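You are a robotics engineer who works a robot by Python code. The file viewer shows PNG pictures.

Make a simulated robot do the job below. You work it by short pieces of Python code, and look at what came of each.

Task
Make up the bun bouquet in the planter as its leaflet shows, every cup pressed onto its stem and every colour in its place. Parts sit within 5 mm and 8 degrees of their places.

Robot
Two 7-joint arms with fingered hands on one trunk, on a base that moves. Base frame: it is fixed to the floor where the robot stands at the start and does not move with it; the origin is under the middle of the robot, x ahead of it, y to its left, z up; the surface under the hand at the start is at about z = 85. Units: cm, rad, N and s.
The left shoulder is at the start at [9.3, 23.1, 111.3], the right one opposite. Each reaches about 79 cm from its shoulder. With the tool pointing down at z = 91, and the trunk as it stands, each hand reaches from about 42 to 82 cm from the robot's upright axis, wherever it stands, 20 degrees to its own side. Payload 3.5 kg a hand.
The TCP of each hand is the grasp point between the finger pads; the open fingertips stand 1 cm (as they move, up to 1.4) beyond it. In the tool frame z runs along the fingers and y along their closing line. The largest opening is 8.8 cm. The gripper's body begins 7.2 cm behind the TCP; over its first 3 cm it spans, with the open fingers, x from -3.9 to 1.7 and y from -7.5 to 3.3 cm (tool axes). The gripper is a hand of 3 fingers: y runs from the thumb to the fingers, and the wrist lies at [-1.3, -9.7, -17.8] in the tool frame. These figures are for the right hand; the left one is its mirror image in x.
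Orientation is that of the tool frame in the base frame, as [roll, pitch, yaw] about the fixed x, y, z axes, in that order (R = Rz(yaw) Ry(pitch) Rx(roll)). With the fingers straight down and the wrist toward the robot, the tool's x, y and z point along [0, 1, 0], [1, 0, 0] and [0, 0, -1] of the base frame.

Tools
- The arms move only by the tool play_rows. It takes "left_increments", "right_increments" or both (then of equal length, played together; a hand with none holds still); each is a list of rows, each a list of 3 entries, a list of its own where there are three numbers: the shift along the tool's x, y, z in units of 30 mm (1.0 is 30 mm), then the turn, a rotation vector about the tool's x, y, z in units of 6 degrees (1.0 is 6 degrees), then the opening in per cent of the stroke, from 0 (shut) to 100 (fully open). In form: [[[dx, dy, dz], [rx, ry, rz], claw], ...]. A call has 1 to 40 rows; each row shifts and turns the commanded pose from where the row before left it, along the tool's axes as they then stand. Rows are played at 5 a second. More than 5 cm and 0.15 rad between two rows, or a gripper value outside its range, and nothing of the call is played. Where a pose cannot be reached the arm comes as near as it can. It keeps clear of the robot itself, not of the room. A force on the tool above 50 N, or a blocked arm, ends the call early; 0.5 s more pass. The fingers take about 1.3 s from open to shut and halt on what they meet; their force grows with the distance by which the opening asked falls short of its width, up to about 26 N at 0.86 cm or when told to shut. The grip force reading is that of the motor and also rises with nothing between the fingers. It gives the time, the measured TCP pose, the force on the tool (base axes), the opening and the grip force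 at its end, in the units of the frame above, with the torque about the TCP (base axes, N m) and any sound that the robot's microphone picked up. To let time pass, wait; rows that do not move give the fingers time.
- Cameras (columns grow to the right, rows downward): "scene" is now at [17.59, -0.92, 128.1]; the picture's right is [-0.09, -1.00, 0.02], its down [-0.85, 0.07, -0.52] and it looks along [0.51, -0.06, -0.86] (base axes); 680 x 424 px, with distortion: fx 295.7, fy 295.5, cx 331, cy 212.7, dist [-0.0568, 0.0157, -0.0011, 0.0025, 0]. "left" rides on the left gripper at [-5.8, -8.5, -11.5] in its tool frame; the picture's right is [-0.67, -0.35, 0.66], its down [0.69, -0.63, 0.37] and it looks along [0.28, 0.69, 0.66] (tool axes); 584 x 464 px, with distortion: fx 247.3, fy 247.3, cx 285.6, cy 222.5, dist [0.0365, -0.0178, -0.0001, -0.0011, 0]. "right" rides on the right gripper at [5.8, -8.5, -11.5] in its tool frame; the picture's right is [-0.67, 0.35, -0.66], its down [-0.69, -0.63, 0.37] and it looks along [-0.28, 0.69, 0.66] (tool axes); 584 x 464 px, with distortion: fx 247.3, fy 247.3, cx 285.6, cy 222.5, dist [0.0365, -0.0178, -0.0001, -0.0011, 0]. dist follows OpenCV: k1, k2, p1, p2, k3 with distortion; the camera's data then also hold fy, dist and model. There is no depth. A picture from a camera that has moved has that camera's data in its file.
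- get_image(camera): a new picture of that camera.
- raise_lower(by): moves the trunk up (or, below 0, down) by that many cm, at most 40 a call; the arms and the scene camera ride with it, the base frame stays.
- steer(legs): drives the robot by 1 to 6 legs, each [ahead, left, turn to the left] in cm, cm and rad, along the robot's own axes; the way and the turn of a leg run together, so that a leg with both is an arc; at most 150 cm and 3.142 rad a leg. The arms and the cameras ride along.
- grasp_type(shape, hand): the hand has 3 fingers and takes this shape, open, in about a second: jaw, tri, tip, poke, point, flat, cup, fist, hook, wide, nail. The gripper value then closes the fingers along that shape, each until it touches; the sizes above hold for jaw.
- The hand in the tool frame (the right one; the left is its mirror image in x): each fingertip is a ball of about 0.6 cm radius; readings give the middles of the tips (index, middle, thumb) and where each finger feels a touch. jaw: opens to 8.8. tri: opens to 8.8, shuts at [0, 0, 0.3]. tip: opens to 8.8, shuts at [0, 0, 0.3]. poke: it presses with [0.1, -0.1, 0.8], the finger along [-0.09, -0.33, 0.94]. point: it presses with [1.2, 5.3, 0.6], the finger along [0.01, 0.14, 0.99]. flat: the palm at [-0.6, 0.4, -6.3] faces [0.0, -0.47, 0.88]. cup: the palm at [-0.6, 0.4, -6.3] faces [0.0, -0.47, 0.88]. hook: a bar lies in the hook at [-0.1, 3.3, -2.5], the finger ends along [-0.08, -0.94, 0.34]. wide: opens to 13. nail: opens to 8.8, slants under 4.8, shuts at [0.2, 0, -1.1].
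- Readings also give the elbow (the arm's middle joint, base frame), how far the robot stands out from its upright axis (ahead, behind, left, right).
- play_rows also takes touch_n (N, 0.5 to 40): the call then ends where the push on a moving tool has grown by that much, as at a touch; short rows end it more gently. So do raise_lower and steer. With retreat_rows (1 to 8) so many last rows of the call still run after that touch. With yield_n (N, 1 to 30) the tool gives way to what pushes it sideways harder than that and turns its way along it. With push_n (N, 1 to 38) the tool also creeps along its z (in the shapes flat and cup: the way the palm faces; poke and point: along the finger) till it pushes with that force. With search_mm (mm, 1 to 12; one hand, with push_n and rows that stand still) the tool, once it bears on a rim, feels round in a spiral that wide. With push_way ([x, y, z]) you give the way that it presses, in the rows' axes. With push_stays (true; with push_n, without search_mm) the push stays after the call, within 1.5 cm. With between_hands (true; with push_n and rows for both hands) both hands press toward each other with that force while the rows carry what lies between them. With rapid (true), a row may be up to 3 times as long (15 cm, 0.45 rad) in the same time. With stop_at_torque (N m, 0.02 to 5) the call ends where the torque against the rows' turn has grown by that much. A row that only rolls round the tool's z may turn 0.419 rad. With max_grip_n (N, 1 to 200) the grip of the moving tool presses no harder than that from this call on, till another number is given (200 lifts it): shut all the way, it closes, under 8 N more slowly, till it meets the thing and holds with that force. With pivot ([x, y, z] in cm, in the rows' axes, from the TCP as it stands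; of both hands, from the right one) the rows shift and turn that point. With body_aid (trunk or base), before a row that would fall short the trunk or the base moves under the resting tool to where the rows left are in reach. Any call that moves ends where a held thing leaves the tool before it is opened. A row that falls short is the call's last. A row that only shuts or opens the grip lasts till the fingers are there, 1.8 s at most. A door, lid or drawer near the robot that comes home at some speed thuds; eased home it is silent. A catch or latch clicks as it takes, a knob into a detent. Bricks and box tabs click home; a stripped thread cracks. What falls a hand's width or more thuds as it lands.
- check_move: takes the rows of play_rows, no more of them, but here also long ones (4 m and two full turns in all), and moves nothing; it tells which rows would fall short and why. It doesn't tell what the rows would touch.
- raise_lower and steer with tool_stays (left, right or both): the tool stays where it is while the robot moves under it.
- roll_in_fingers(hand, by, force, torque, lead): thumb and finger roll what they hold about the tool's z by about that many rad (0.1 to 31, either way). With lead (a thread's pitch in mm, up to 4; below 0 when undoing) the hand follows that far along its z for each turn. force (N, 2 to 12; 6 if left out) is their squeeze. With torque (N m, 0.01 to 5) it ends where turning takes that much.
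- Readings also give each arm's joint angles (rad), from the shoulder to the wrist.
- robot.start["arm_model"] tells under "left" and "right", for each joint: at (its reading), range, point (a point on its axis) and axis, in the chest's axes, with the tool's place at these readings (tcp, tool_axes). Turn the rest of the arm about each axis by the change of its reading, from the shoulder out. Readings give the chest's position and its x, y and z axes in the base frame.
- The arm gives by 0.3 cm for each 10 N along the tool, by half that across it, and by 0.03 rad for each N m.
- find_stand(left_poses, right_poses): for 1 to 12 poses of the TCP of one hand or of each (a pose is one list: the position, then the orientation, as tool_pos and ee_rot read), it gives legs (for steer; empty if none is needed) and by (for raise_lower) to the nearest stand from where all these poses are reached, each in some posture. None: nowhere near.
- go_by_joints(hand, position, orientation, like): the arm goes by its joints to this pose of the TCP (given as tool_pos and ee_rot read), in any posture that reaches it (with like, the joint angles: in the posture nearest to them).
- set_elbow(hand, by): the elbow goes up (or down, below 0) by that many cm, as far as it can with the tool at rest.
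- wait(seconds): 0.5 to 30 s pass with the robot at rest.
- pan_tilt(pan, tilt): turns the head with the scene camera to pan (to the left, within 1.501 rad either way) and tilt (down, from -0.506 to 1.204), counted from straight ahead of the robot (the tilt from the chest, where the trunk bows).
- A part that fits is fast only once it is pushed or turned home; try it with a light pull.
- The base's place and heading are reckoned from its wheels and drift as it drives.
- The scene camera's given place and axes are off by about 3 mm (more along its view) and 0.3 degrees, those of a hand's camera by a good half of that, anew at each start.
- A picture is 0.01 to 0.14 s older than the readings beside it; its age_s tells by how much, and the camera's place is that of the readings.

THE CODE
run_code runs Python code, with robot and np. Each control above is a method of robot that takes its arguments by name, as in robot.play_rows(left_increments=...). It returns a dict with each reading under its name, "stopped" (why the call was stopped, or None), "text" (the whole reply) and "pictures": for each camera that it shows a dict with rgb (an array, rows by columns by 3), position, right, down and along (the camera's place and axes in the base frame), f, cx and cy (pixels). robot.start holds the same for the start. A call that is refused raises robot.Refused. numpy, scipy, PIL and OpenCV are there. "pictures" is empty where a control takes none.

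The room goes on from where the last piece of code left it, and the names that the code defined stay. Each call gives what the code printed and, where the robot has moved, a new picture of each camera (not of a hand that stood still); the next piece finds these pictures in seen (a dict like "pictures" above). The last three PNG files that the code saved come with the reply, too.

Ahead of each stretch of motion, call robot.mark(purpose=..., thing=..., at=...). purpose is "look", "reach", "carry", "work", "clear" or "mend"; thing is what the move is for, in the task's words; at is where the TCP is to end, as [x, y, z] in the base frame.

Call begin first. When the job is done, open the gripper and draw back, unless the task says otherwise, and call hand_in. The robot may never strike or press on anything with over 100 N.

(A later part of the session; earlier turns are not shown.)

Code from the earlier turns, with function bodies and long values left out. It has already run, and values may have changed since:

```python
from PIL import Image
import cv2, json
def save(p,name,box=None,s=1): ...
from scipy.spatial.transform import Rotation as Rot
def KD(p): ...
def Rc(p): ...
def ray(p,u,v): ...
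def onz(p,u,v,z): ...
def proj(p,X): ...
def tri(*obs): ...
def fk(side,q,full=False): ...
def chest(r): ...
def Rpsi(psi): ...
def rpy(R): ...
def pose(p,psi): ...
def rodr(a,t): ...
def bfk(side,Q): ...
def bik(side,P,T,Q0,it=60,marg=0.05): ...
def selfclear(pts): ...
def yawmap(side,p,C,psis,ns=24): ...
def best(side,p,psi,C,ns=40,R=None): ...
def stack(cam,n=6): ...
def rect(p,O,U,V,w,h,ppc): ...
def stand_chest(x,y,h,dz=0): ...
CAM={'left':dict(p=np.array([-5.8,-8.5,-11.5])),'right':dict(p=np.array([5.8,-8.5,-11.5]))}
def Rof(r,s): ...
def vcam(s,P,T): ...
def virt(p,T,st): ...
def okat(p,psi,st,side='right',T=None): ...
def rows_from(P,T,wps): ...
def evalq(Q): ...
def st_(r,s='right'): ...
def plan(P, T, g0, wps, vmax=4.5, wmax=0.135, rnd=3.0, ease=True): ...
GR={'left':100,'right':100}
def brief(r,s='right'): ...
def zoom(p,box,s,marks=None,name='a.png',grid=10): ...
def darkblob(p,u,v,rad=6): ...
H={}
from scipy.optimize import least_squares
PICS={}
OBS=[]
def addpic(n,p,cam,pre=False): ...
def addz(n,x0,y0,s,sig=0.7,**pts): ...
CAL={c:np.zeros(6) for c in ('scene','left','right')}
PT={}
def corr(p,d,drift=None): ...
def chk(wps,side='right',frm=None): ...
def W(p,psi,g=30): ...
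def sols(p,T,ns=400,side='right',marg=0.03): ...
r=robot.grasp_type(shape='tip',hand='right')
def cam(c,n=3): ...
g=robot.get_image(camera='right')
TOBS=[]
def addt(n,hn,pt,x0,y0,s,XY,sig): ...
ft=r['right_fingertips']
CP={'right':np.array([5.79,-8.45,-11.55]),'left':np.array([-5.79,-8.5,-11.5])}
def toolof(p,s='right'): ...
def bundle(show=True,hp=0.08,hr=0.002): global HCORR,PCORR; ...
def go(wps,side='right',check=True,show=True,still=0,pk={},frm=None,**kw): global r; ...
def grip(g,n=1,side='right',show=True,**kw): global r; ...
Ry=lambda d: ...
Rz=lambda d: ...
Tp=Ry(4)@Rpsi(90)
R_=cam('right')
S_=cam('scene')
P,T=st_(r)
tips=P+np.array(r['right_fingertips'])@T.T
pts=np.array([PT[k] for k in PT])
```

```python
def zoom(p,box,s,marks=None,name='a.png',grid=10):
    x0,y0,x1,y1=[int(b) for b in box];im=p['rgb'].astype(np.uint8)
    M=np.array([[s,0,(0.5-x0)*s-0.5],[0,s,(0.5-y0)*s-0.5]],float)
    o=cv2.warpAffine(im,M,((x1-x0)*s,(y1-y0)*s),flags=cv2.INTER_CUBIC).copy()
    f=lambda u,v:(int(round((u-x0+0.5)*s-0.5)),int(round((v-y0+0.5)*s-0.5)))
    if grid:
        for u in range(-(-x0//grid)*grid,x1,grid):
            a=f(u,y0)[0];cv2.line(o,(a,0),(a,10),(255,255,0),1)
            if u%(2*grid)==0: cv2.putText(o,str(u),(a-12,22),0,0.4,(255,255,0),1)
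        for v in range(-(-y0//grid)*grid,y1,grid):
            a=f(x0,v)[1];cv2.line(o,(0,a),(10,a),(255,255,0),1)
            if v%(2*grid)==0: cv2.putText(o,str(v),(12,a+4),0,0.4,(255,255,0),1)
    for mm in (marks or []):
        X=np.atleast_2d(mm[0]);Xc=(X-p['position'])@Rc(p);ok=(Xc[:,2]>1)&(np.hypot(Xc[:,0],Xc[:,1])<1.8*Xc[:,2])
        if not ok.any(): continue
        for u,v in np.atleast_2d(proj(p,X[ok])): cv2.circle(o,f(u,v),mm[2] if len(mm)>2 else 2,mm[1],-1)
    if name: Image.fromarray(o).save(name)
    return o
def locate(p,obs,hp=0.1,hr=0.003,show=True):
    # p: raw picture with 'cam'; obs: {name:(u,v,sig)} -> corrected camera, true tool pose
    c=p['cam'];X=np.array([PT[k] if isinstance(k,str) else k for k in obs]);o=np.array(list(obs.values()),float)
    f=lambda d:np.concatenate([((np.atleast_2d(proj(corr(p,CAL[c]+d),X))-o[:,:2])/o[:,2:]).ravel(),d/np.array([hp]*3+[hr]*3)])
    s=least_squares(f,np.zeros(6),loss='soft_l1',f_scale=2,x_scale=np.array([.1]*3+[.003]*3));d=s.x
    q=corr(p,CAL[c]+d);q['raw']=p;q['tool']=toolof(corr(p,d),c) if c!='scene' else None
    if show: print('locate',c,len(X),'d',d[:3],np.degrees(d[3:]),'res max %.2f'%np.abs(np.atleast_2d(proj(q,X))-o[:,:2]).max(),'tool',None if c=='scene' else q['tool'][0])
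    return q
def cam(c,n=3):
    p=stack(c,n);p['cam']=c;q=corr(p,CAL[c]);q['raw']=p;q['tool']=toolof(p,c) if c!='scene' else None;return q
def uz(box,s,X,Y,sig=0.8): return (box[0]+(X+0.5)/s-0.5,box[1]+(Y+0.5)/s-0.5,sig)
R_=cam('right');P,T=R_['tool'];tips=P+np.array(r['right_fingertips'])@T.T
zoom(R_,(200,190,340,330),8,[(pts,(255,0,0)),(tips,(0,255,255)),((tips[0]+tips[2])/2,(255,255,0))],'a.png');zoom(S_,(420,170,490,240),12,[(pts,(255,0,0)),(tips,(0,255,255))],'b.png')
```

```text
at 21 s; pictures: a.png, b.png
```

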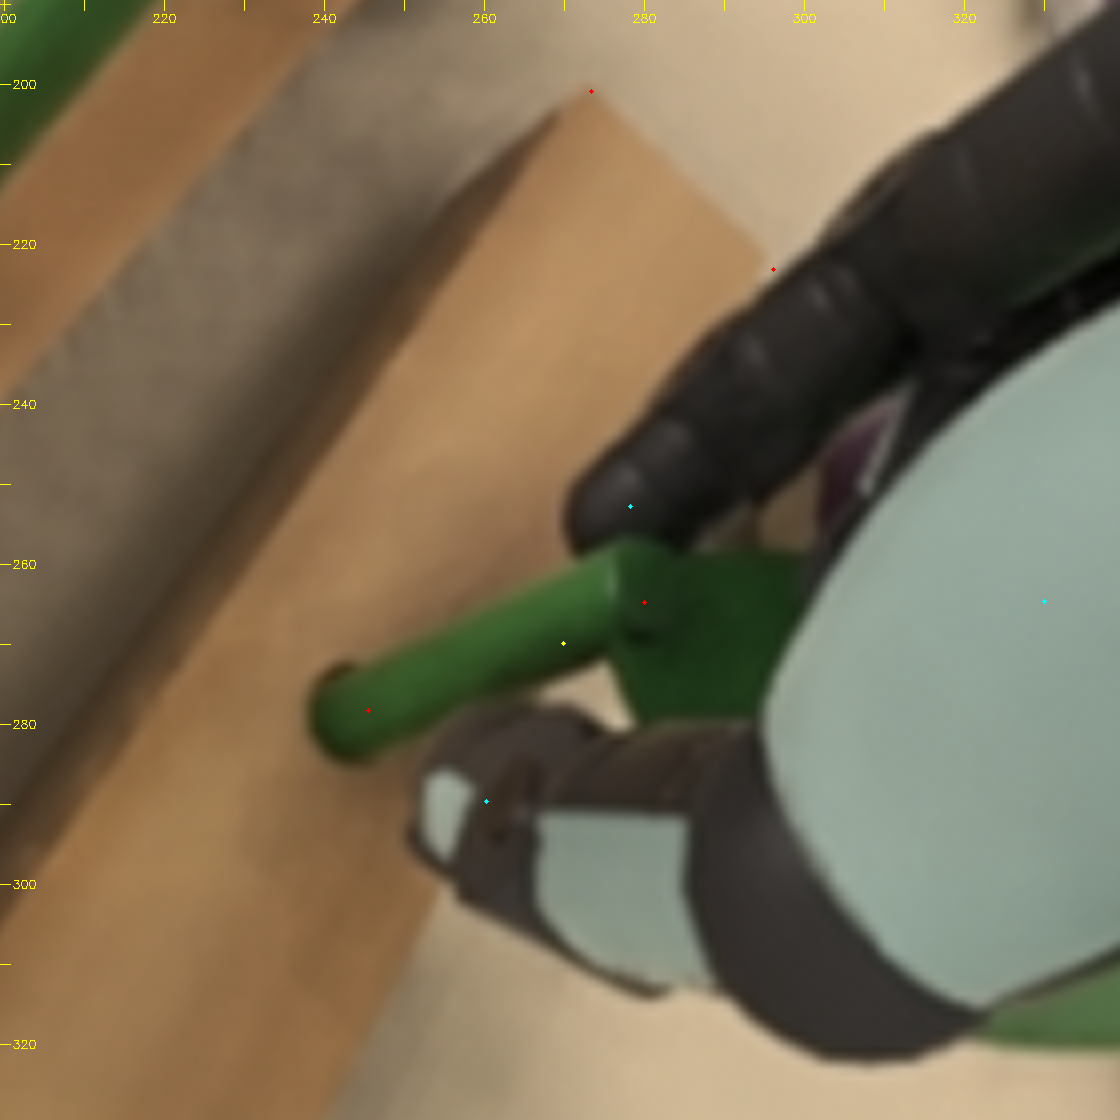

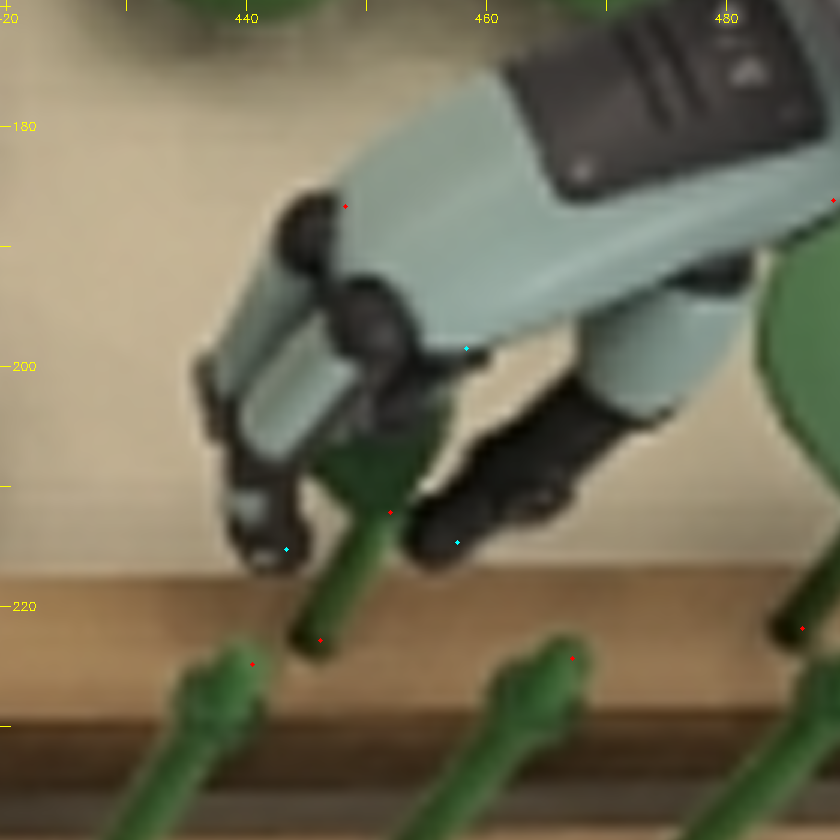

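```python
grip(0,max_grip_n=10)
Rg=cam('right');print(Rg['tool'][0])
zoom(Rg,(200,190,340,330),8,None,'a.png')
```

```text
t 22.1 | tool_pos=[37.22, -23.76, 91.08] ee_rot=[3.141, -0.071, -3.138] force=[0.5, 0.1, 1.0] wrist_torque=[-0.01, 0.04, -0.05] opening=0.55 finger_force=5.7 joint angles=[0.005, 1.145, -0.01, 1.841, 2.224, -1.618, -0.609] elbow=[13.41, -45.06, 109.2]
    right_touch: [[0.18, 0.29, 0.22], -, [0.04, -0.47, 0.1]]
   ! right joints allow a turn about the tool's z of: [2.269, -3.665]
   tips [[0.21, 0.58, 0.35], [-0.68, -0.34, -4.43], [-0.01, -0.81, 0.23]]
[ 37.21 -23.83  91.25]
at 22 s; pictures: scene, right, a.png
```

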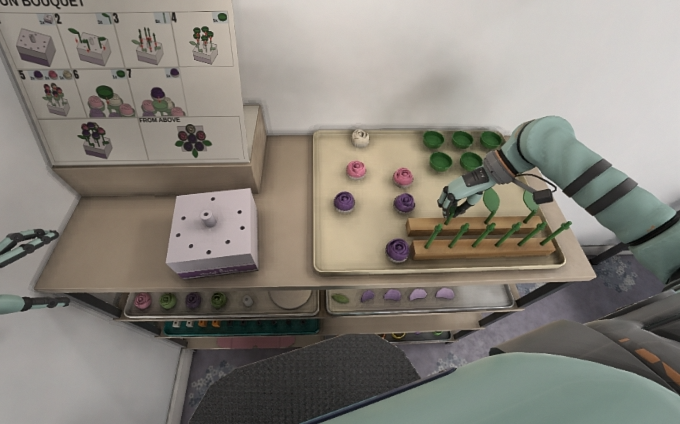

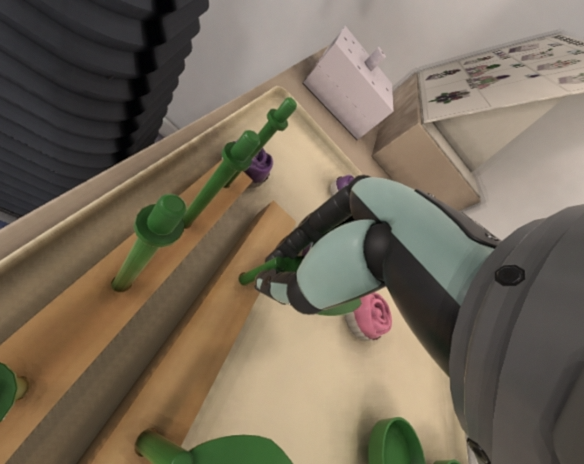

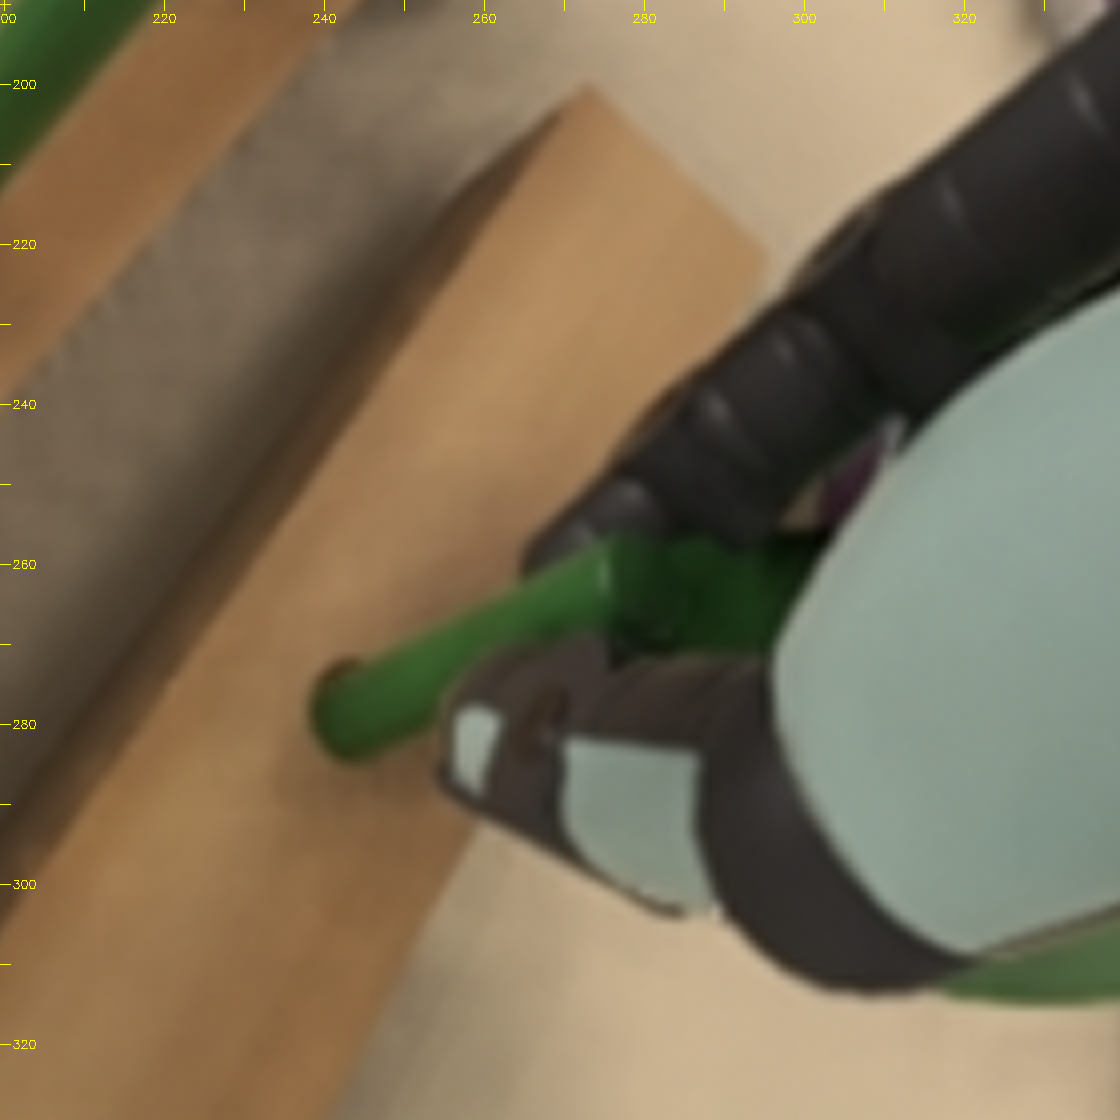

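```python
P,T=st_(r);h=PT['Hlr'];Tq=Rpsi(-11.4)
robot.mark(purpose='carry',thing='first leaf',at=[33.8,18.0,95.0])
go([(P-T[:,2]*4.0,T,0)],pk=dict(vmax=1.6),show=False)
P,T=st_(r)
tgt=np.array([h[0],h[1],100.3])-Tq@np.array([0.11,-0.09,0])
go([(P+[0.5,0,5],Rpsi(88),0),W((42,-5,103.5),40,0),(tgt+[0,0,2.5],Tq,0),(tgt,Tq,0)],pk=dict(rnd=6))
R_=cam('right');L_=cam('left');S_=cam('scene');P,T=R_['tool'];print(P,tgt)
ax=np.array([P+T@[0.11,-0.09,z] for z in (-1,0,2,4,5,6)]);pts=np.array([PT[k] for k in PT])
zoom(R_,(140,190,340,360),6,[(pts,(255,0,0)),(ax,(0,255,255))],'a.png');zoom(L_,(440,110,584,270),7,[(pts,(255,0,0)),(ax,(0,255,255))],'b.png');zoom(S_,(170,150,300,270),8,[(pts,(255,0,0)),(ax,(0,255,255))],'c.png')
```

```text
t 26.5 | tool_pos=[36.69, 9.41, 102.91] ee_rot=[-3.139, 0.008, 1.716] force=[-0.3, 0.3, 0.3] wrist_torque=[-0.02, -0.01, -0.02] opening=0.14 finger_force=9.9 joint angles=[1.314, 0.651, -1.131, 2.15, 1.66, -2.344, 2.567] elbow=[35.72, -20.37, 117.5]
   ! right joints allow a turn about the tool's z of: [0.349, -2.967]
   ! heard: thud
   ! stopped in row 14 (right hand): the held thing left the tool; the commanded pose is now the measured one
[ 36.75   9.78 102.95] [ 33.94  17.9  100.3 ]
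at 28 s; pictures: scene, right, a.png, b.png, c.png
```

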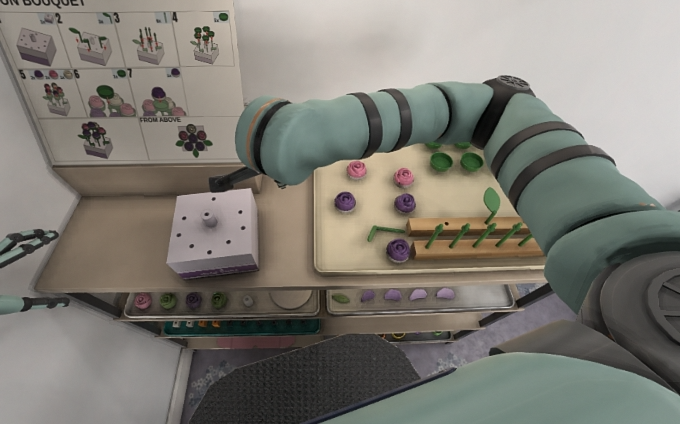

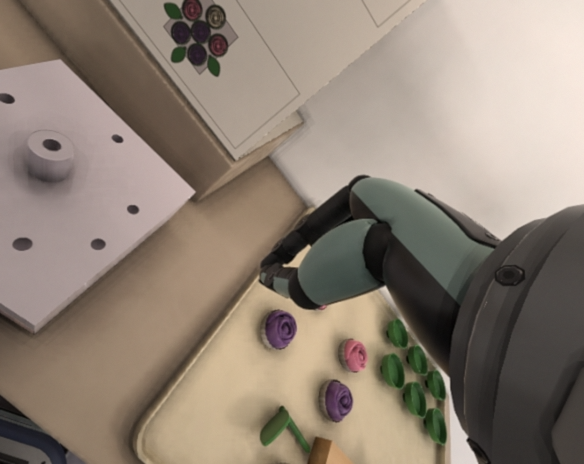

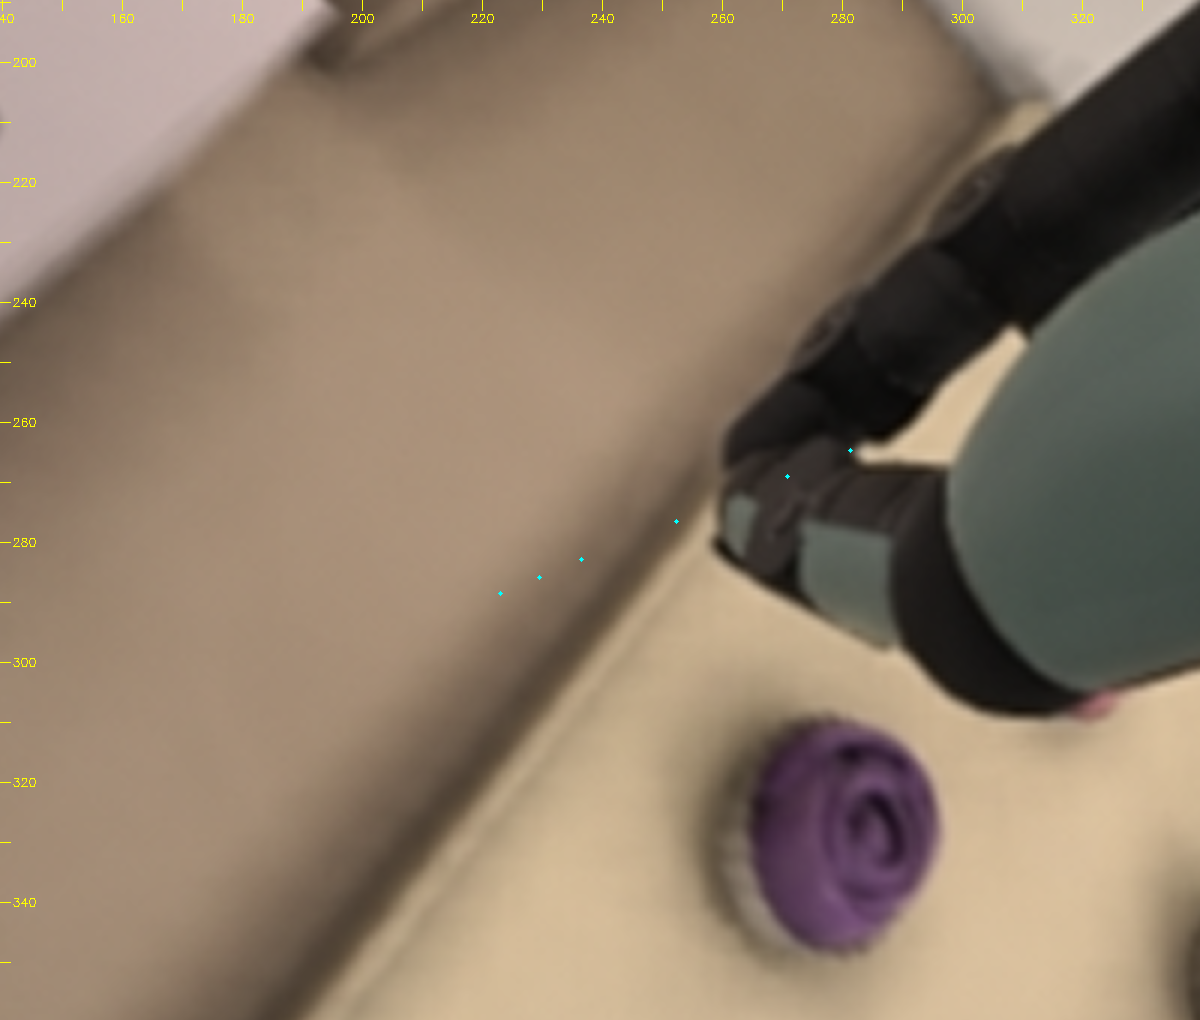

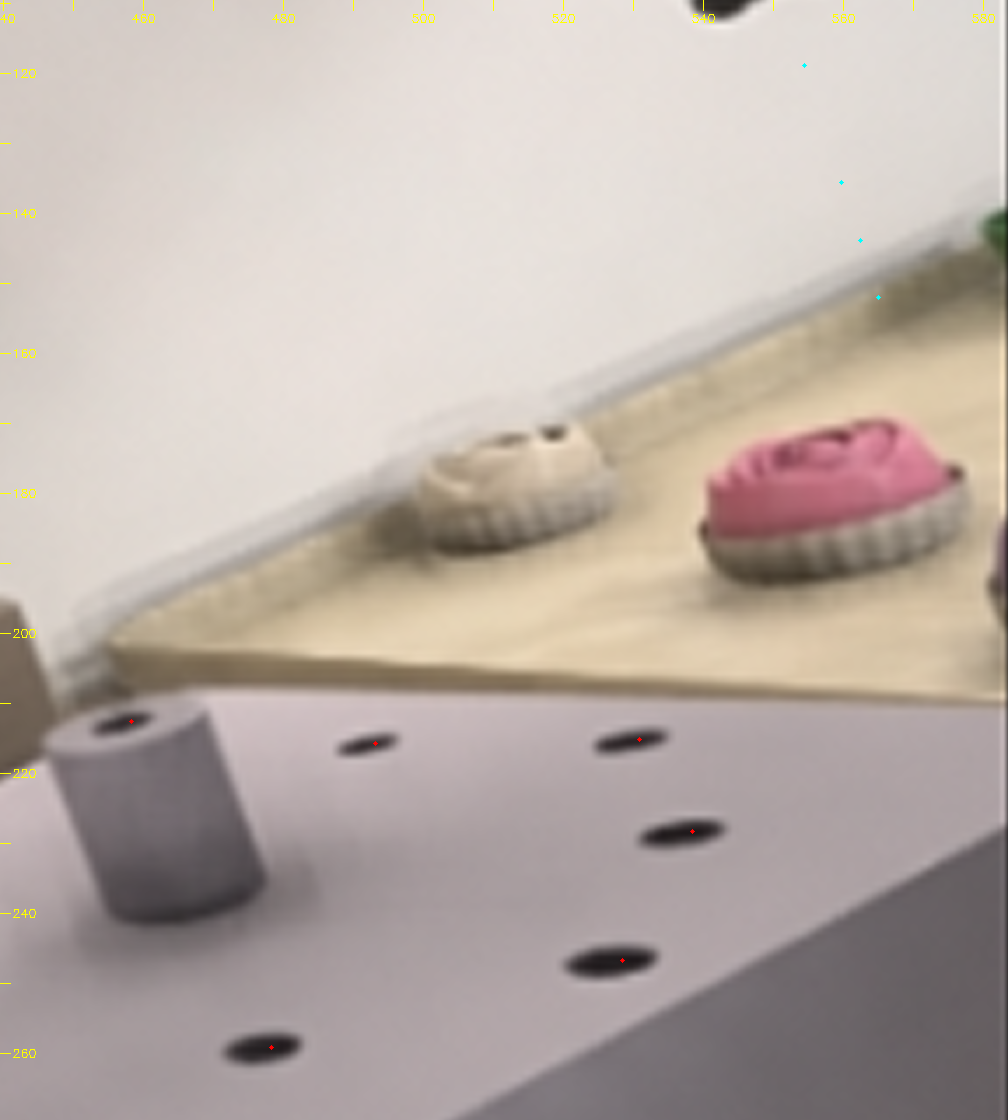

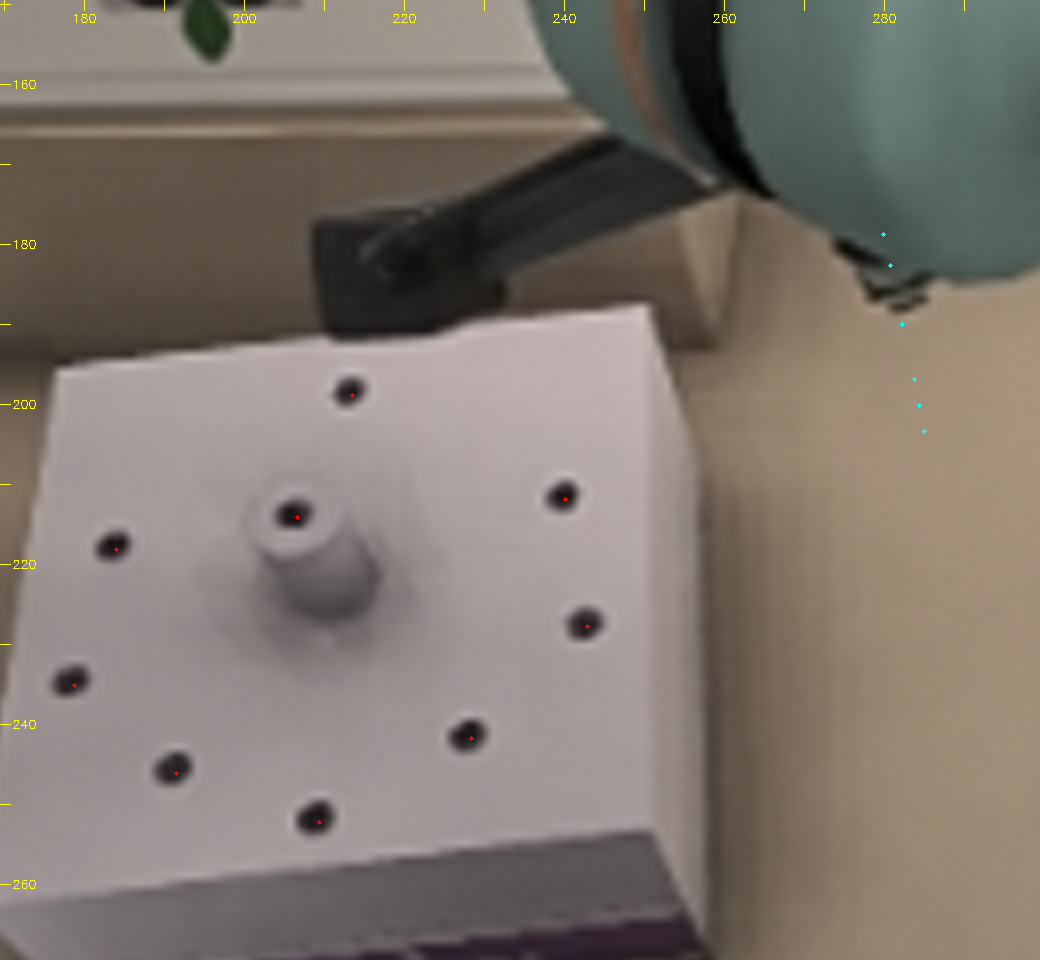

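```python
print(r['right_fingertips'])
R7=cam('right',6);S7=cam('scene',6)
zoom(R7,(230,370,370,464),9,[(pts,(255,0,0))],'a.png');zoom(S7,(350,200,440,270),14,[(pts,(255,0,0))],'b.png')
```

```text
[[0.31, 0.13, 0.13], [-0.71, -0.23, -4.88], [-0.02, -0.42, 0.14]]
at 28 s; pictures: a.png, b.png
```

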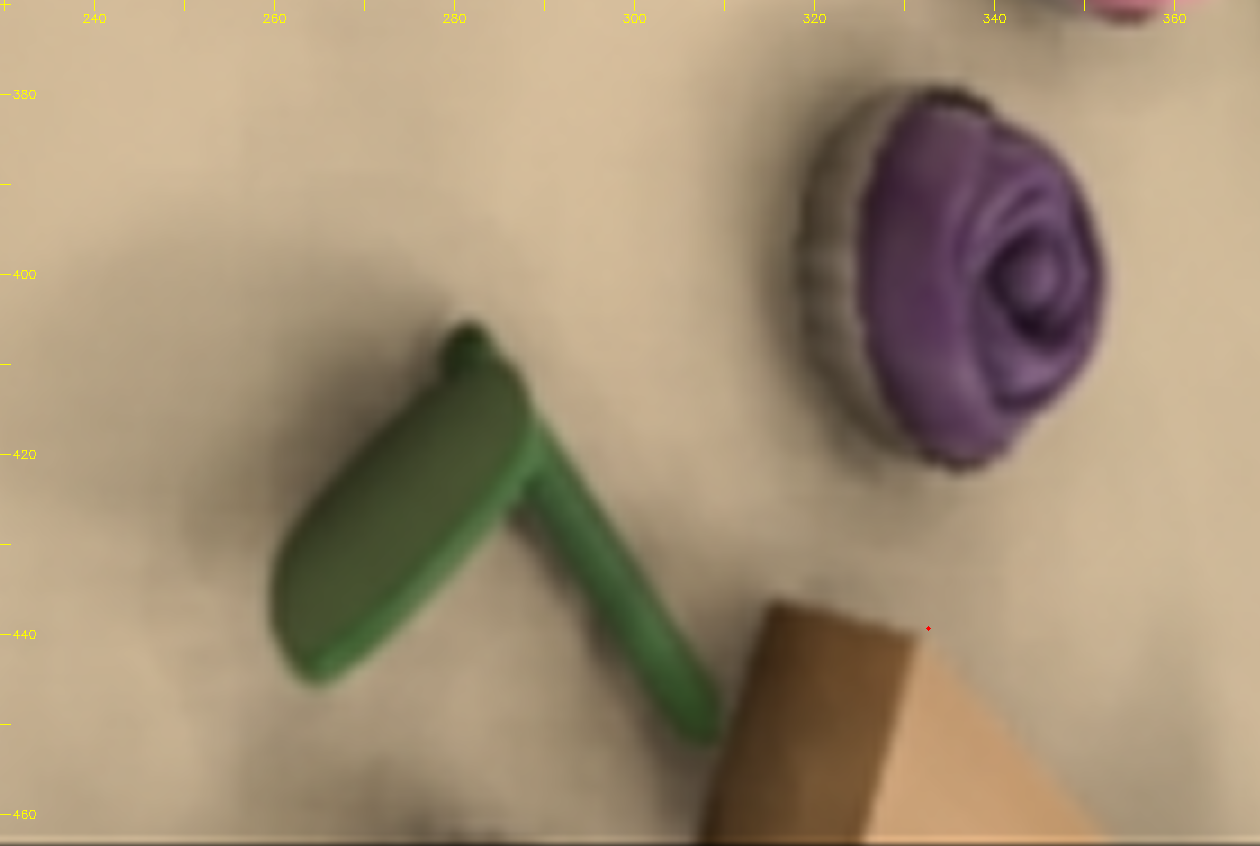

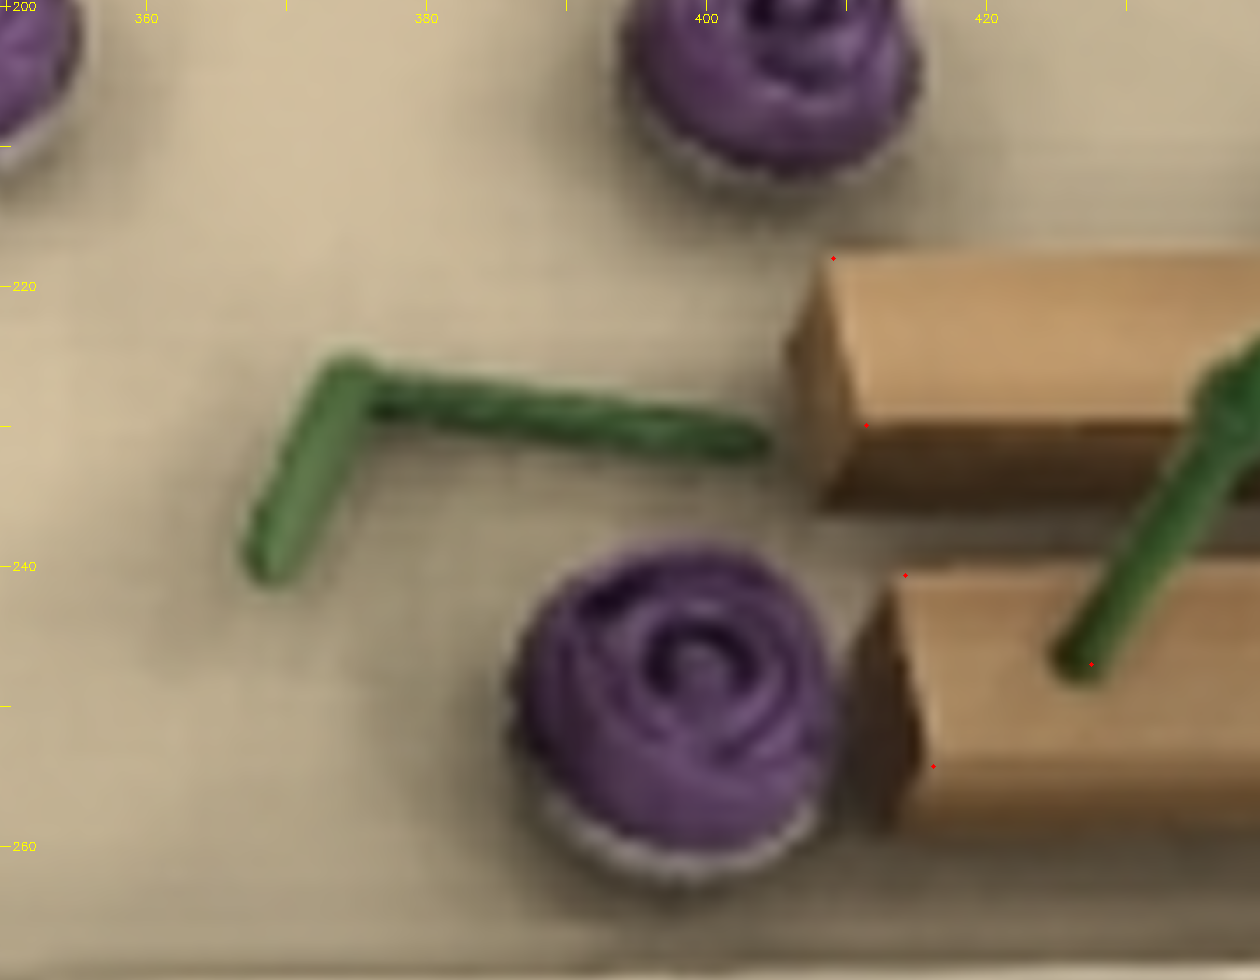

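```python
from scipy.optimize import minimize
def green(p):
    a=p['rgb'].astype(float);g=(2*a[...,1]-a[...,0]-a[...,2])/(a.sum(2)+15);return np.clip((g-0.09)/0.10,0,1)
def ring(rad,z,n=16): a=np.arange(n)*2*np.pi/n;return np.stack([rad*np.cos(a),rad*np.sin(a),np.full(n,z)],1)
def leafparts(L=6.8,el=12.,bl=5.6,w=1.7,rs=0.31,th=0.3,dz=-0.15):
    o=np.array([(0,0.19),(0.06,0.34),(0.2,0.68),(0.36,0.89),(0.52,1.0),(0.68,0.86),(0.84,0.54),(0.96,0.2),(1,0.0)])*[bl,w]
    o=np.concatenate([o,o*[1,-1]]);e=np.radians(el);u=np.array([np.cos(e),0,np.sin(e)]);n=np.array([-np.sin(e),0,np.cos(e)])
    b=o[:,:1]*u+o[:,1:]*np.array([0,1,0])+[0,0,dz]
    return [np.concatenate([ring(rs,0),ring(rs,-L+0.5),ring(rs*0.55,-L)]),np.concatenate([b+n*th/2,b-n*th/2])]
def render(p,parts,box,ss=4):
    x0,y0,x1,y1=box;im=np.zeros(((y1-y0)*ss,(x1-x0)*ss),np.uint8)
    for X in parts:
        uv=(proj(p,X)-[x0-0.5,y0-0.5])*ss-0.5
        cv2.fillConvexPoly(im,cv2.convexHull(np.round(uv*16).astype(np.int32)),255,cv2.LINE_AA,4)
    return cv2.resize(im,(x1-x0,y1-y0),interpolation=cv2.INTER_AREA)/255.
def outline(p,parts,box,s,name,marks=None):
    o=zoom(p,box,s,marks,None)
    for X in parts:
        uv=(proj(p,X)-[box[0]-0.5,box[1]-0.5])*s-0.5
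        cv2.polylines(o,[cv2.convexHull(np.round(uv).astype(np.int32))],True,(255,0,255),1)
    if name: Image.fromarray(o).save(name)
    return o
def fitsil(fparts,x0,views,step,prior=None,sigs=(2.0,0.8)):
    x=np.array(x0,float);step=np.array(step,float)
    for sg in sigs:
        tg_=[cv2.GaussianBlur((v[3] if len(v)>3 else green(v[0]))[v[1][1]:v[1][3],v[1][0]:v[1][2]]*(1 if v[2] is None else v[2]),(0,0),sg) for v in views]
        def f(z):
            ps=fparts(x+z*step)
            out=[(cv2.GaussianBlur(render(v[0],ps,v[1])*(1 if v[2] is None else v[2]),(0,0),sg)-t).ravel() for v,t in zip(views,tg_)]
            if prior is not None: out.append(prior(x+z*step))
            return np.concatenate(out)
        def jac(z): return np.stack([(f(z+e)-f(z-e))/2 for e in np.eye(len(x))],1)
        s=least_squares(f,np.zeros(len(x)),jac=jac,max_nfev=12);x=x+s.x*step
    return x,s.cost
xf=lambda parts,P,R:[X@R.T+P for X in parts]
# localise both cameras on the planter holes
def holeobs(p,keys,rad=6,sig=0.3,maxd=5):
    o={}
    for k in keys:
        u,v=proj(p,PT['H'+k]);h,w=p['rgb'].shape[:2]
        if rad+4<u<w-rad-4 and rad+4<v<h-rad-4:
            a=darkblob(p,u,v,rad)
            if np.hypot(a[0]-u,a[1]-v)<maxd: o['H'+k]=(a[0],a[1],sig)
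    return o
o=holeobs(S7,H,3,0.2);o['RA']=uz((350,200),14,826,250,0.5);o['RB']=uz((350,200),14,859,420,0.5);o['SB1']=uz((350,200),14,1080,659,0.5);S7=locate(S7['raw'],o)
o=holeobs(R7,['far','right','lr','nr'],13,0.6);o['RA']=uz((230,370),9,921,635);R7=locate(R7['raw'],o)
A,e1=tri((R7,*uz((230,370),9,466,345)[:2]),(S7,*uz((350,200),14,352,390)[:2]));B,e2=tri((R7,*uz((230,370),9,703,740)[:2]),(S7,*uz((350,200),14,770,443)[:2]));Ct,e3=tri((R7,*uz((230,370),9,313,683)[:2]),(S7,*uz((350,200),14,268,585)[:2]))
print(A,B,Ct,e1,e2,e3,np.linalg.norm(A-B),np.linalg.norm(A-Ct))
z=(A-B)/np.linalg.norm(A-B);x=Ct-A;x-=z*(x@z);x/=np.linalg.norm(x);R0=np.stack([x,np.cross(z,x),z],1)
fp=lambda v:xf(leafparts(L=v[6],el=v[7],bl=v[8],w=v[9]),v[:3],R0@Rot.from_rotvec(v[3:6]).as_matrix())
v,c=fitsil(fp,[*A,0,0,0,6.8,12,5.6,1.7],[(R7,(250,395,320,462),None),(S7,(360,218,410,247),None)],[.04]*3+[.015]*3+[.05,1,.05,.04],prior=lambda v:(v[6:]-[6.8,12,5.6,1.7])/[.5,2,.1,.05])
print(v,c);LfP=v[:3];LfR=R0@Rot.from_rotvec(v[3:6]).as_matrix();print(LfR)
outline(R7,fp(v),(230,370,370,464),9,'a.png');outline(S7,fp(v),(350,200,440,270),14,'b.png')
```

```text
locate scene 12 d [ 0.04  0.02 -0.04] [-0.05  0.05 -0.04] res max 0.30 tool None
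locate right 5 d [ 0.07 -0.04 -0.01] [0.08 0.06 0.01] res max 0.26 tool [ 36.67   9.78 102.96]
[37.7  -8.74 85.66] [ 36.53 -15.2   85.59] [33.14 -6.64 88.02] [0.01, 0.01] [0.08, 0.08] [0.11, 0.11] 6.568628604271903 5.548809430492721
[37.54 -8.71 85.87  0.05 -0.05  0.08  6.08 14.62  5.57  1.68] 10.324385091351077
[[-0.84  0.51  0.2 ]
 [ 0.2  -0.06  0.98]
 [ 0.51  0.86 -0.05]]
at 28 s; pictures: a.png, b.png
```

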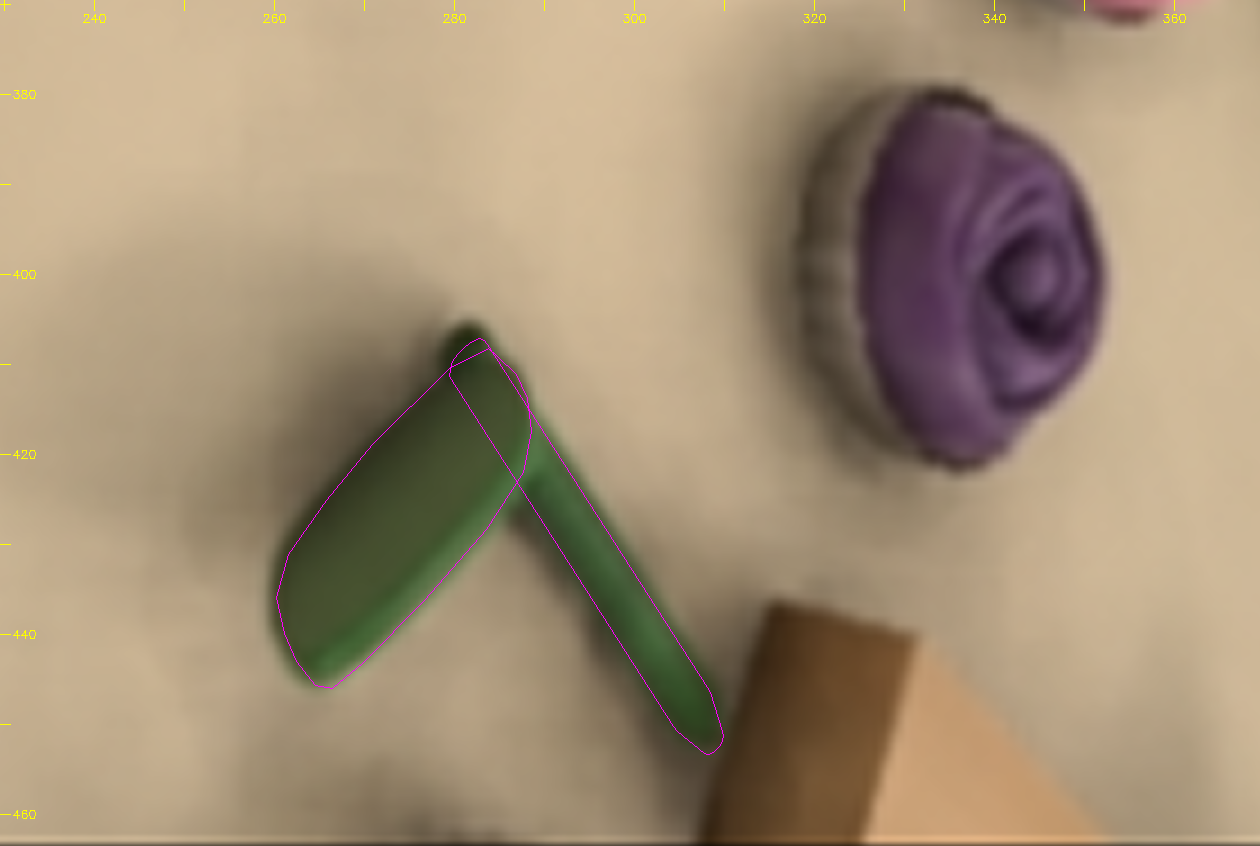

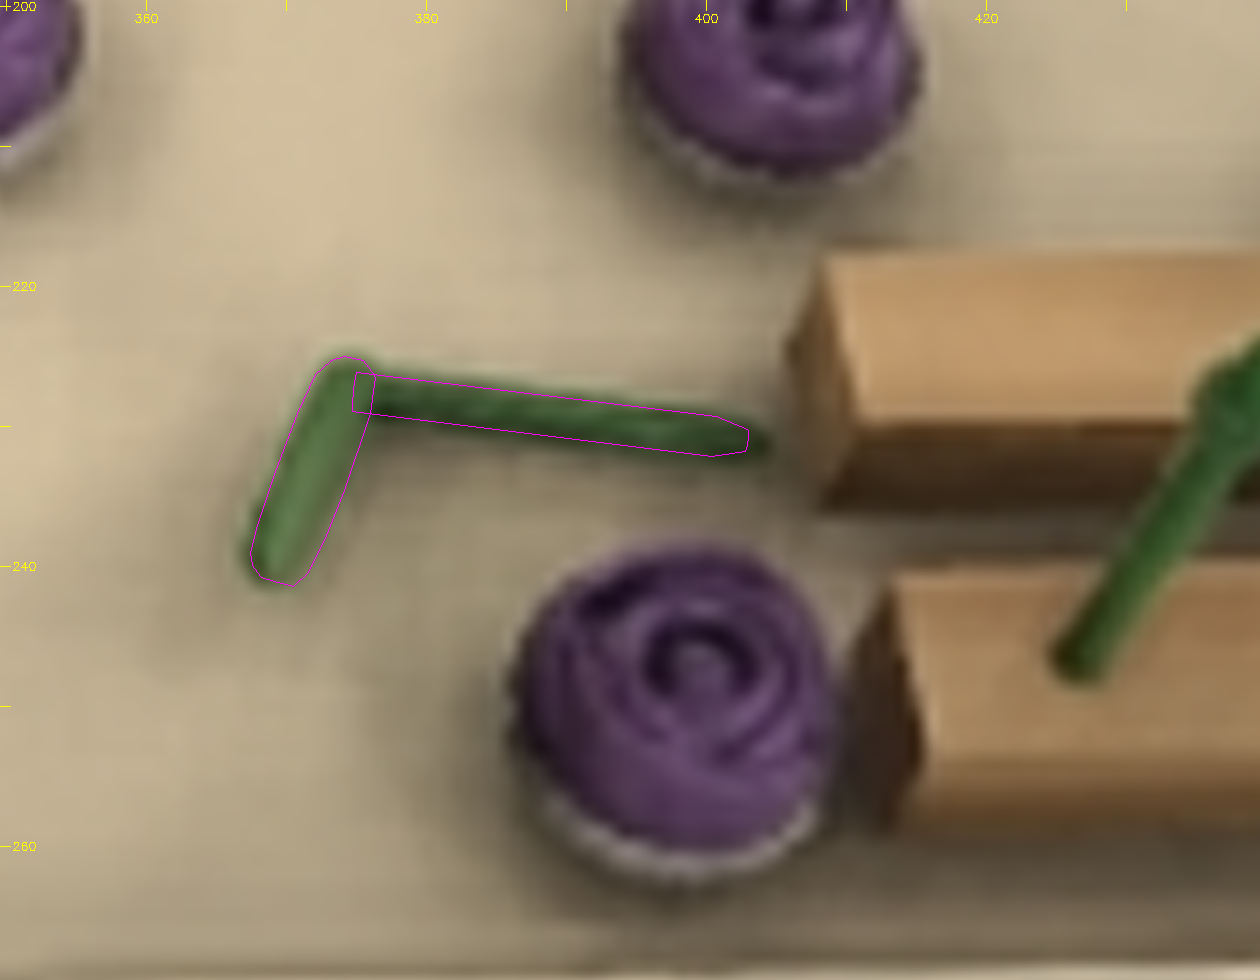

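```python
def leafgrasp(beta,a=3.0,b=0.0,el=15):
    # tool pose in the leaf frame: y = -blade normal, z in the blade plane, beta from the tip->base direction
    e=np.radians(el);u=np.array([np.cos(e),0,np.sin(e)]);n=np.array([-np.sin(e),0,np.cos(e)]);w=np.array([0,1.,0])
    z=-u*np.cos(np.radians(beta))-w*np.sin(np.radians(beta));y=-n
    return np.array([0,0,-0.15])+u*a+w*b-z*0.3,np.stack([np.cross(y,z),y,z],1)
for beta in (20,35,50,65):
    gp,gR=leafgrasp(beta);Pp=LfP+LfR@gp;Tp=LfR@gR
    print('beta',beta,'pick',Pp,'z',Tp[:,2],'y',Tp[:,1],'wrist',Pp+Tp@[1.3,-9.7,-17.8],'cam',Pp+Tp@CP['left'])
    for q,e,s in sols(Pp,Tp,250,'left'):
        if q[5]<0 and e[2]<128: print('      ',q,e,round(s,1))
    for k,hd in (('ll',114.6),):
        O=PT['H'+k]+[0,0,2.5];Pq=O+Rz(hd)@gp;Tq=Rz(hd)@gR
        print('   place',k,Pq,'z',Tq[:,2],'wrist',Pq+Tq@[1.3,-9.7,-17.8],'cam',Pq+Tq@CP['left'])
        for q,e,s in sols(Pq,Tq,250,'left'):
            if e[2]<125: print('      ',q,e,round(s,1))
```

```text
beta 20 pick [35.07 -7.41 87.53] z [ 0.54 -0.4  -0.74] y [-0.41 -0.89  0.18] wrist [30.39  8.09 99.8 ] cam [28.07  5.95 90.77]
       [ 0.46 -0.18 -0.63  1.44  1.26 -1.29 -1.38] [ 5.96 22.56 95.19] 0.5
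       [ 0.88  0.17 -1.17  1.46  1.45 -0.67 -1.2 ] [ 14.79  32.16 101.68] 8.9
       [ 1.39  0.22 -1.77  1.47  2.18 -0.01 -1.68] [ 22.19  31.67 114.01] 11.2
       [ 1.4   0.22 -1.78  1.47  2.83 -0.01 -2.32] [ 22.24  31.61 114.13] 11.2
       [ 1.4   0.22 -1.78  1.47 -2.82 -0.01 -2.96] [ 22.27  31.57 114.21] 11.2
       [ 1.41  0.22 -1.79  1.46 -1.98 -0.02  2.5 ] [ 22.36  31.46 114.44] 11.2
       [ 1.6   0.15 -2.02  1.46 -1.41 -0.27  2.29] [ 23.66  28.33 119.03] 10.1
       [ 2.   -0.2  -2.54  1.44 -0.89 -0.91  2.76] [ 21.91  16.13 126.02] 4.6
   place ll [31.07 32.78 96.26] z [ 0.69 -0.68 -0.24] wrist [ 18.92  41.76 109.85] cam [ 28.22  42.64 107.78]
       [ 1.87 -0.37  2.46  2.17 -0.11 -2.13  1.19] [ 21.87  16.   122.19] 3.9
       [ 0.23  0.05  0.29  2.16  2.83  2.51 -1.94] [-1.25 31.06 92.45] 3.9
       [ 0.31 -0.14  0.44  2.16  2.37  2.83 -2.42] [ 1.75 26.03 93.07] 1.1
       [ 0.17  0.57 -0.02  2.16 -2.71  1.84 -1.16] [-6.45 44.14 96.63] 12.3
       [ 0.29  1.1  -0.42  2.16 -2.26  1.19 -0.65] [ -6.87  54.23 107.93] 18.9
       [ 0.84  1.44 -1.17  2.19 -2.06  0.63 -0.25] [ -2.8   57.31 120.36] 20.7
       [ 1.86 -0.37  2.46  2.17  1.56  2.13  2.87] [ 21.83  15.91 122.01] 3.8
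       [ 1.21  1.47 -1.63  2.19 -2.08  0.43 -0.05] [ -0.4   56.9  124.74] 20.6
beta 35 pick [35.13 -7.43 87.57] z [ 0.33 -0.33 -0.88] y [-0.41 -0.89  0.18] wrist [ 34.33   6.77 102.08] cam [29.88  5.73 93.68]
       [ 0.59 -0.28 -0.51  1.28  1.33 -1.59 -1.14] [ 9.22 20.12 97.67] 0.2
       [ 1.04  0.12 -1.2   1.3   1.77 -0.87 -1.12] [ 18.02  30.24 105.23] 9.1
       [ 1.48  0.16 -1.77  1.31  2.63 -0.35 -1.71] [ 23.08  29.12 116.21] 10.3
       [ 1.64  0.11 -1.98  1.3  -2.83 -0.31 -2.35] [ 23.8   26.68 119.91] 9.4
       [ 1.74  0.05 -2.11  1.3  -2.32 -0.38 -2.7 ] [ 23.88  24.57 122.06] 8.6
       [ 2.01 -0.2  -2.54  1.29 -1.39 -0.8  -2.93] [ 21.82  15.96 126.26] 4.5
   place ll [31.02 32.72 96.26] z [ 0.85 -0.48 -0.21] wrist [ 16.25  37.9  109.21] cam [ 25.13  41.14 107.76]
       [ 0.08  0.47 -0.06  2.29  1.26 -1.77 -2.97] [-8.36 41.   94.74] 10.3
       [ 0.26  1.08 -0.48  2.3   1.13 -1.19 -2.69] [ -7.6   53.78 107.07] 18.6
       [ 0.7   1.38 -1.07  2.32  0.88 -0.83 -2.38] [ -3.37  57.1  117.68] 20.0
       [ 1.16  1.44 -1.62  2.33  0.63 -0.68 -2.08] [  0.05  56.87 123.46] 20.0
       [ 0.13 -0.09  0.24  2.29  2.77  2.25 -1.68] [-3.37 26.19 91.84] 0.6
       [ 0.11  0.7  -0.19  2.29 -2.83  1.56 -0.66] [-8.9  46.45 98.31] 13.9
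       [ 0.27  1.1  -0.5   2.3  -2.66  1.17 -0.18] [ -7.45  54.05 107.57] 18.8
       [ 0.64  1.36 -0.99  2.32 -2.68  0.86  0.28] [ -3.87  56.99 116.68] 20.0
       [ 1.05  1.44 -1.49  2.33 -2.82  0.71  0.63] [ -0.72  57.04 122.28] 20.0
beta 50 pick [35.2  -7.46 87.6 ] z [ 0.1  -0.24 -0.97] y [-0.41 -0.89  0.18] wrist [ 38.59   5.06 103.23] cam [32.28  5.12 96.05]
       [ 0.78 -0.37 -0.36  1.01  1.4  -1.82 -0.97] [ 12.86  17.83 101.44] 0.6
       [ 0.98 -0.1  -0.87  1.03  1.8  -1.41 -0.98] [ 17.13  24.2  104.07] 5.7
       [ 1.27  0.04 -1.36  1.04  2.26 -1.01 -1.17] [ 21.12  26.77 110.36] 8.6
       [ 1.52  0.04 -1.76  1.04  2.83 -0.77 -1.5 ] [ 23.12  25.44 116.35] 8.8
       [ 1.77 -0.07 -2.19  1.03 -2.57 -0.74 -1.99] [ 23.33  20.97 121.69] 6.8
       [ 1.93 -0.23 -2.54  1.02 -1.9  -0.93 -2.22] [ 21.93  16.   123.95] 4.4
   place ll [30.99 32.65 96.24] z [ 0.95 -0.25 -0.17] wrist [ 14.68  33.52 108.31] cam [ 22.53  38.92 107.51]
       [ 0.02  0.35 -0.16  2.37  0.88 -1.74 -2.8 ] [-9.43 37.1  93.11] 7.9
       [ 0.2   0.89 -0.49  2.38  0.83 -1.45 -2.35] [ -7.75  50.42 102.21] 15.7
       [ 0.95  1.32 -1.42  2.41  0.56 -1.14 -1.69] [  0.83  56.45 118.76] 15.7
       [ 1.34  1.3  -1.88  2.41  0.42 -1.09 -1.42] [  4.69  55.43 124.04] 15.7
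       [-0.    0.11 -0.05  2.37  2.83  1.85 -1.02] [-8.47 30.42 91.6 ] 3.5
beta 65 pick [35.27 -7.49 87.6 ] z [-0.14 -0.14 -0.98] y [-0.41 -0.89  0.18] wrist [ 42.9    3.09 103.18] cam [35.13  4.16 97.72]
       [ 1.16 -0.36 -0.47  0.49  1.74 -1.76 -0.98] [ 18.32  16.91 108.94] 3.0
       [ 1.26 -0.25 -0.98  0.5   2.22 -1.57 -1.05] [ 19.69  18.49 110.4 ] 4.4
       [ 1.39 -0.2  -1.42  0.5   2.69 -1.42 -1.17] [ 20.75  18.91 112.51] 5.2
       [ 1.58 -0.24 -2.06  0.5  -2.83 -1.31 -1.39] [ 21.33  17.52 115.61] 4.8
       [ 1.68 -0.32 -2.5   0.49 -2.26 -1.35 -1.52] [ 20.94  15.66 116.88] 3.8
   place ll [30.98 32.57 96.22] z [ 0.99  0.01 -0.11] wrist [ 14.31  28.92 107.24] cam [ 20.58  36.13 107.05]
       [-0.07 -0.01 -0.19  2.38  0.42 -1.7  -2.89] [-9.54 26.06 91.48] 0.6
       [ 0.18  0.69 -0.56  2.4   0.58 -1.72 -2.08] [-6.88 46.01 97.96] 12.0
       [ 0.64  1.08 -1.1   2.42  0.62 -1.66 -1.53] [  0.27  53.93 109.54] 12.2
       [ 1.12  1.15 -1.64  2.43  0.59 -1.6  -1.17] [  6.37  54.34 118.14] 12.2
       [ 1.52  1.06 -2.09  2.42  0.56 -1.55 -0.86] [ 11.7   51.5  124.87] 12.2
       [ 0.06  0.44 -0.4   2.39  2.61  1.73 -0.3 ] [-8.99 39.17 93.89] 9.3
       [ 0.48  1.   -0.92  2.41  2.74  1.68  0.44] [ -1.96  52.62 106.11] 12.2
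       [ 1.24  1.14 -1.78  2.43  2.79  1.58  1.12] [  7.88  53.83 120.11] 12.2
at 28 s; pictures: none, as the robot has not moved
```

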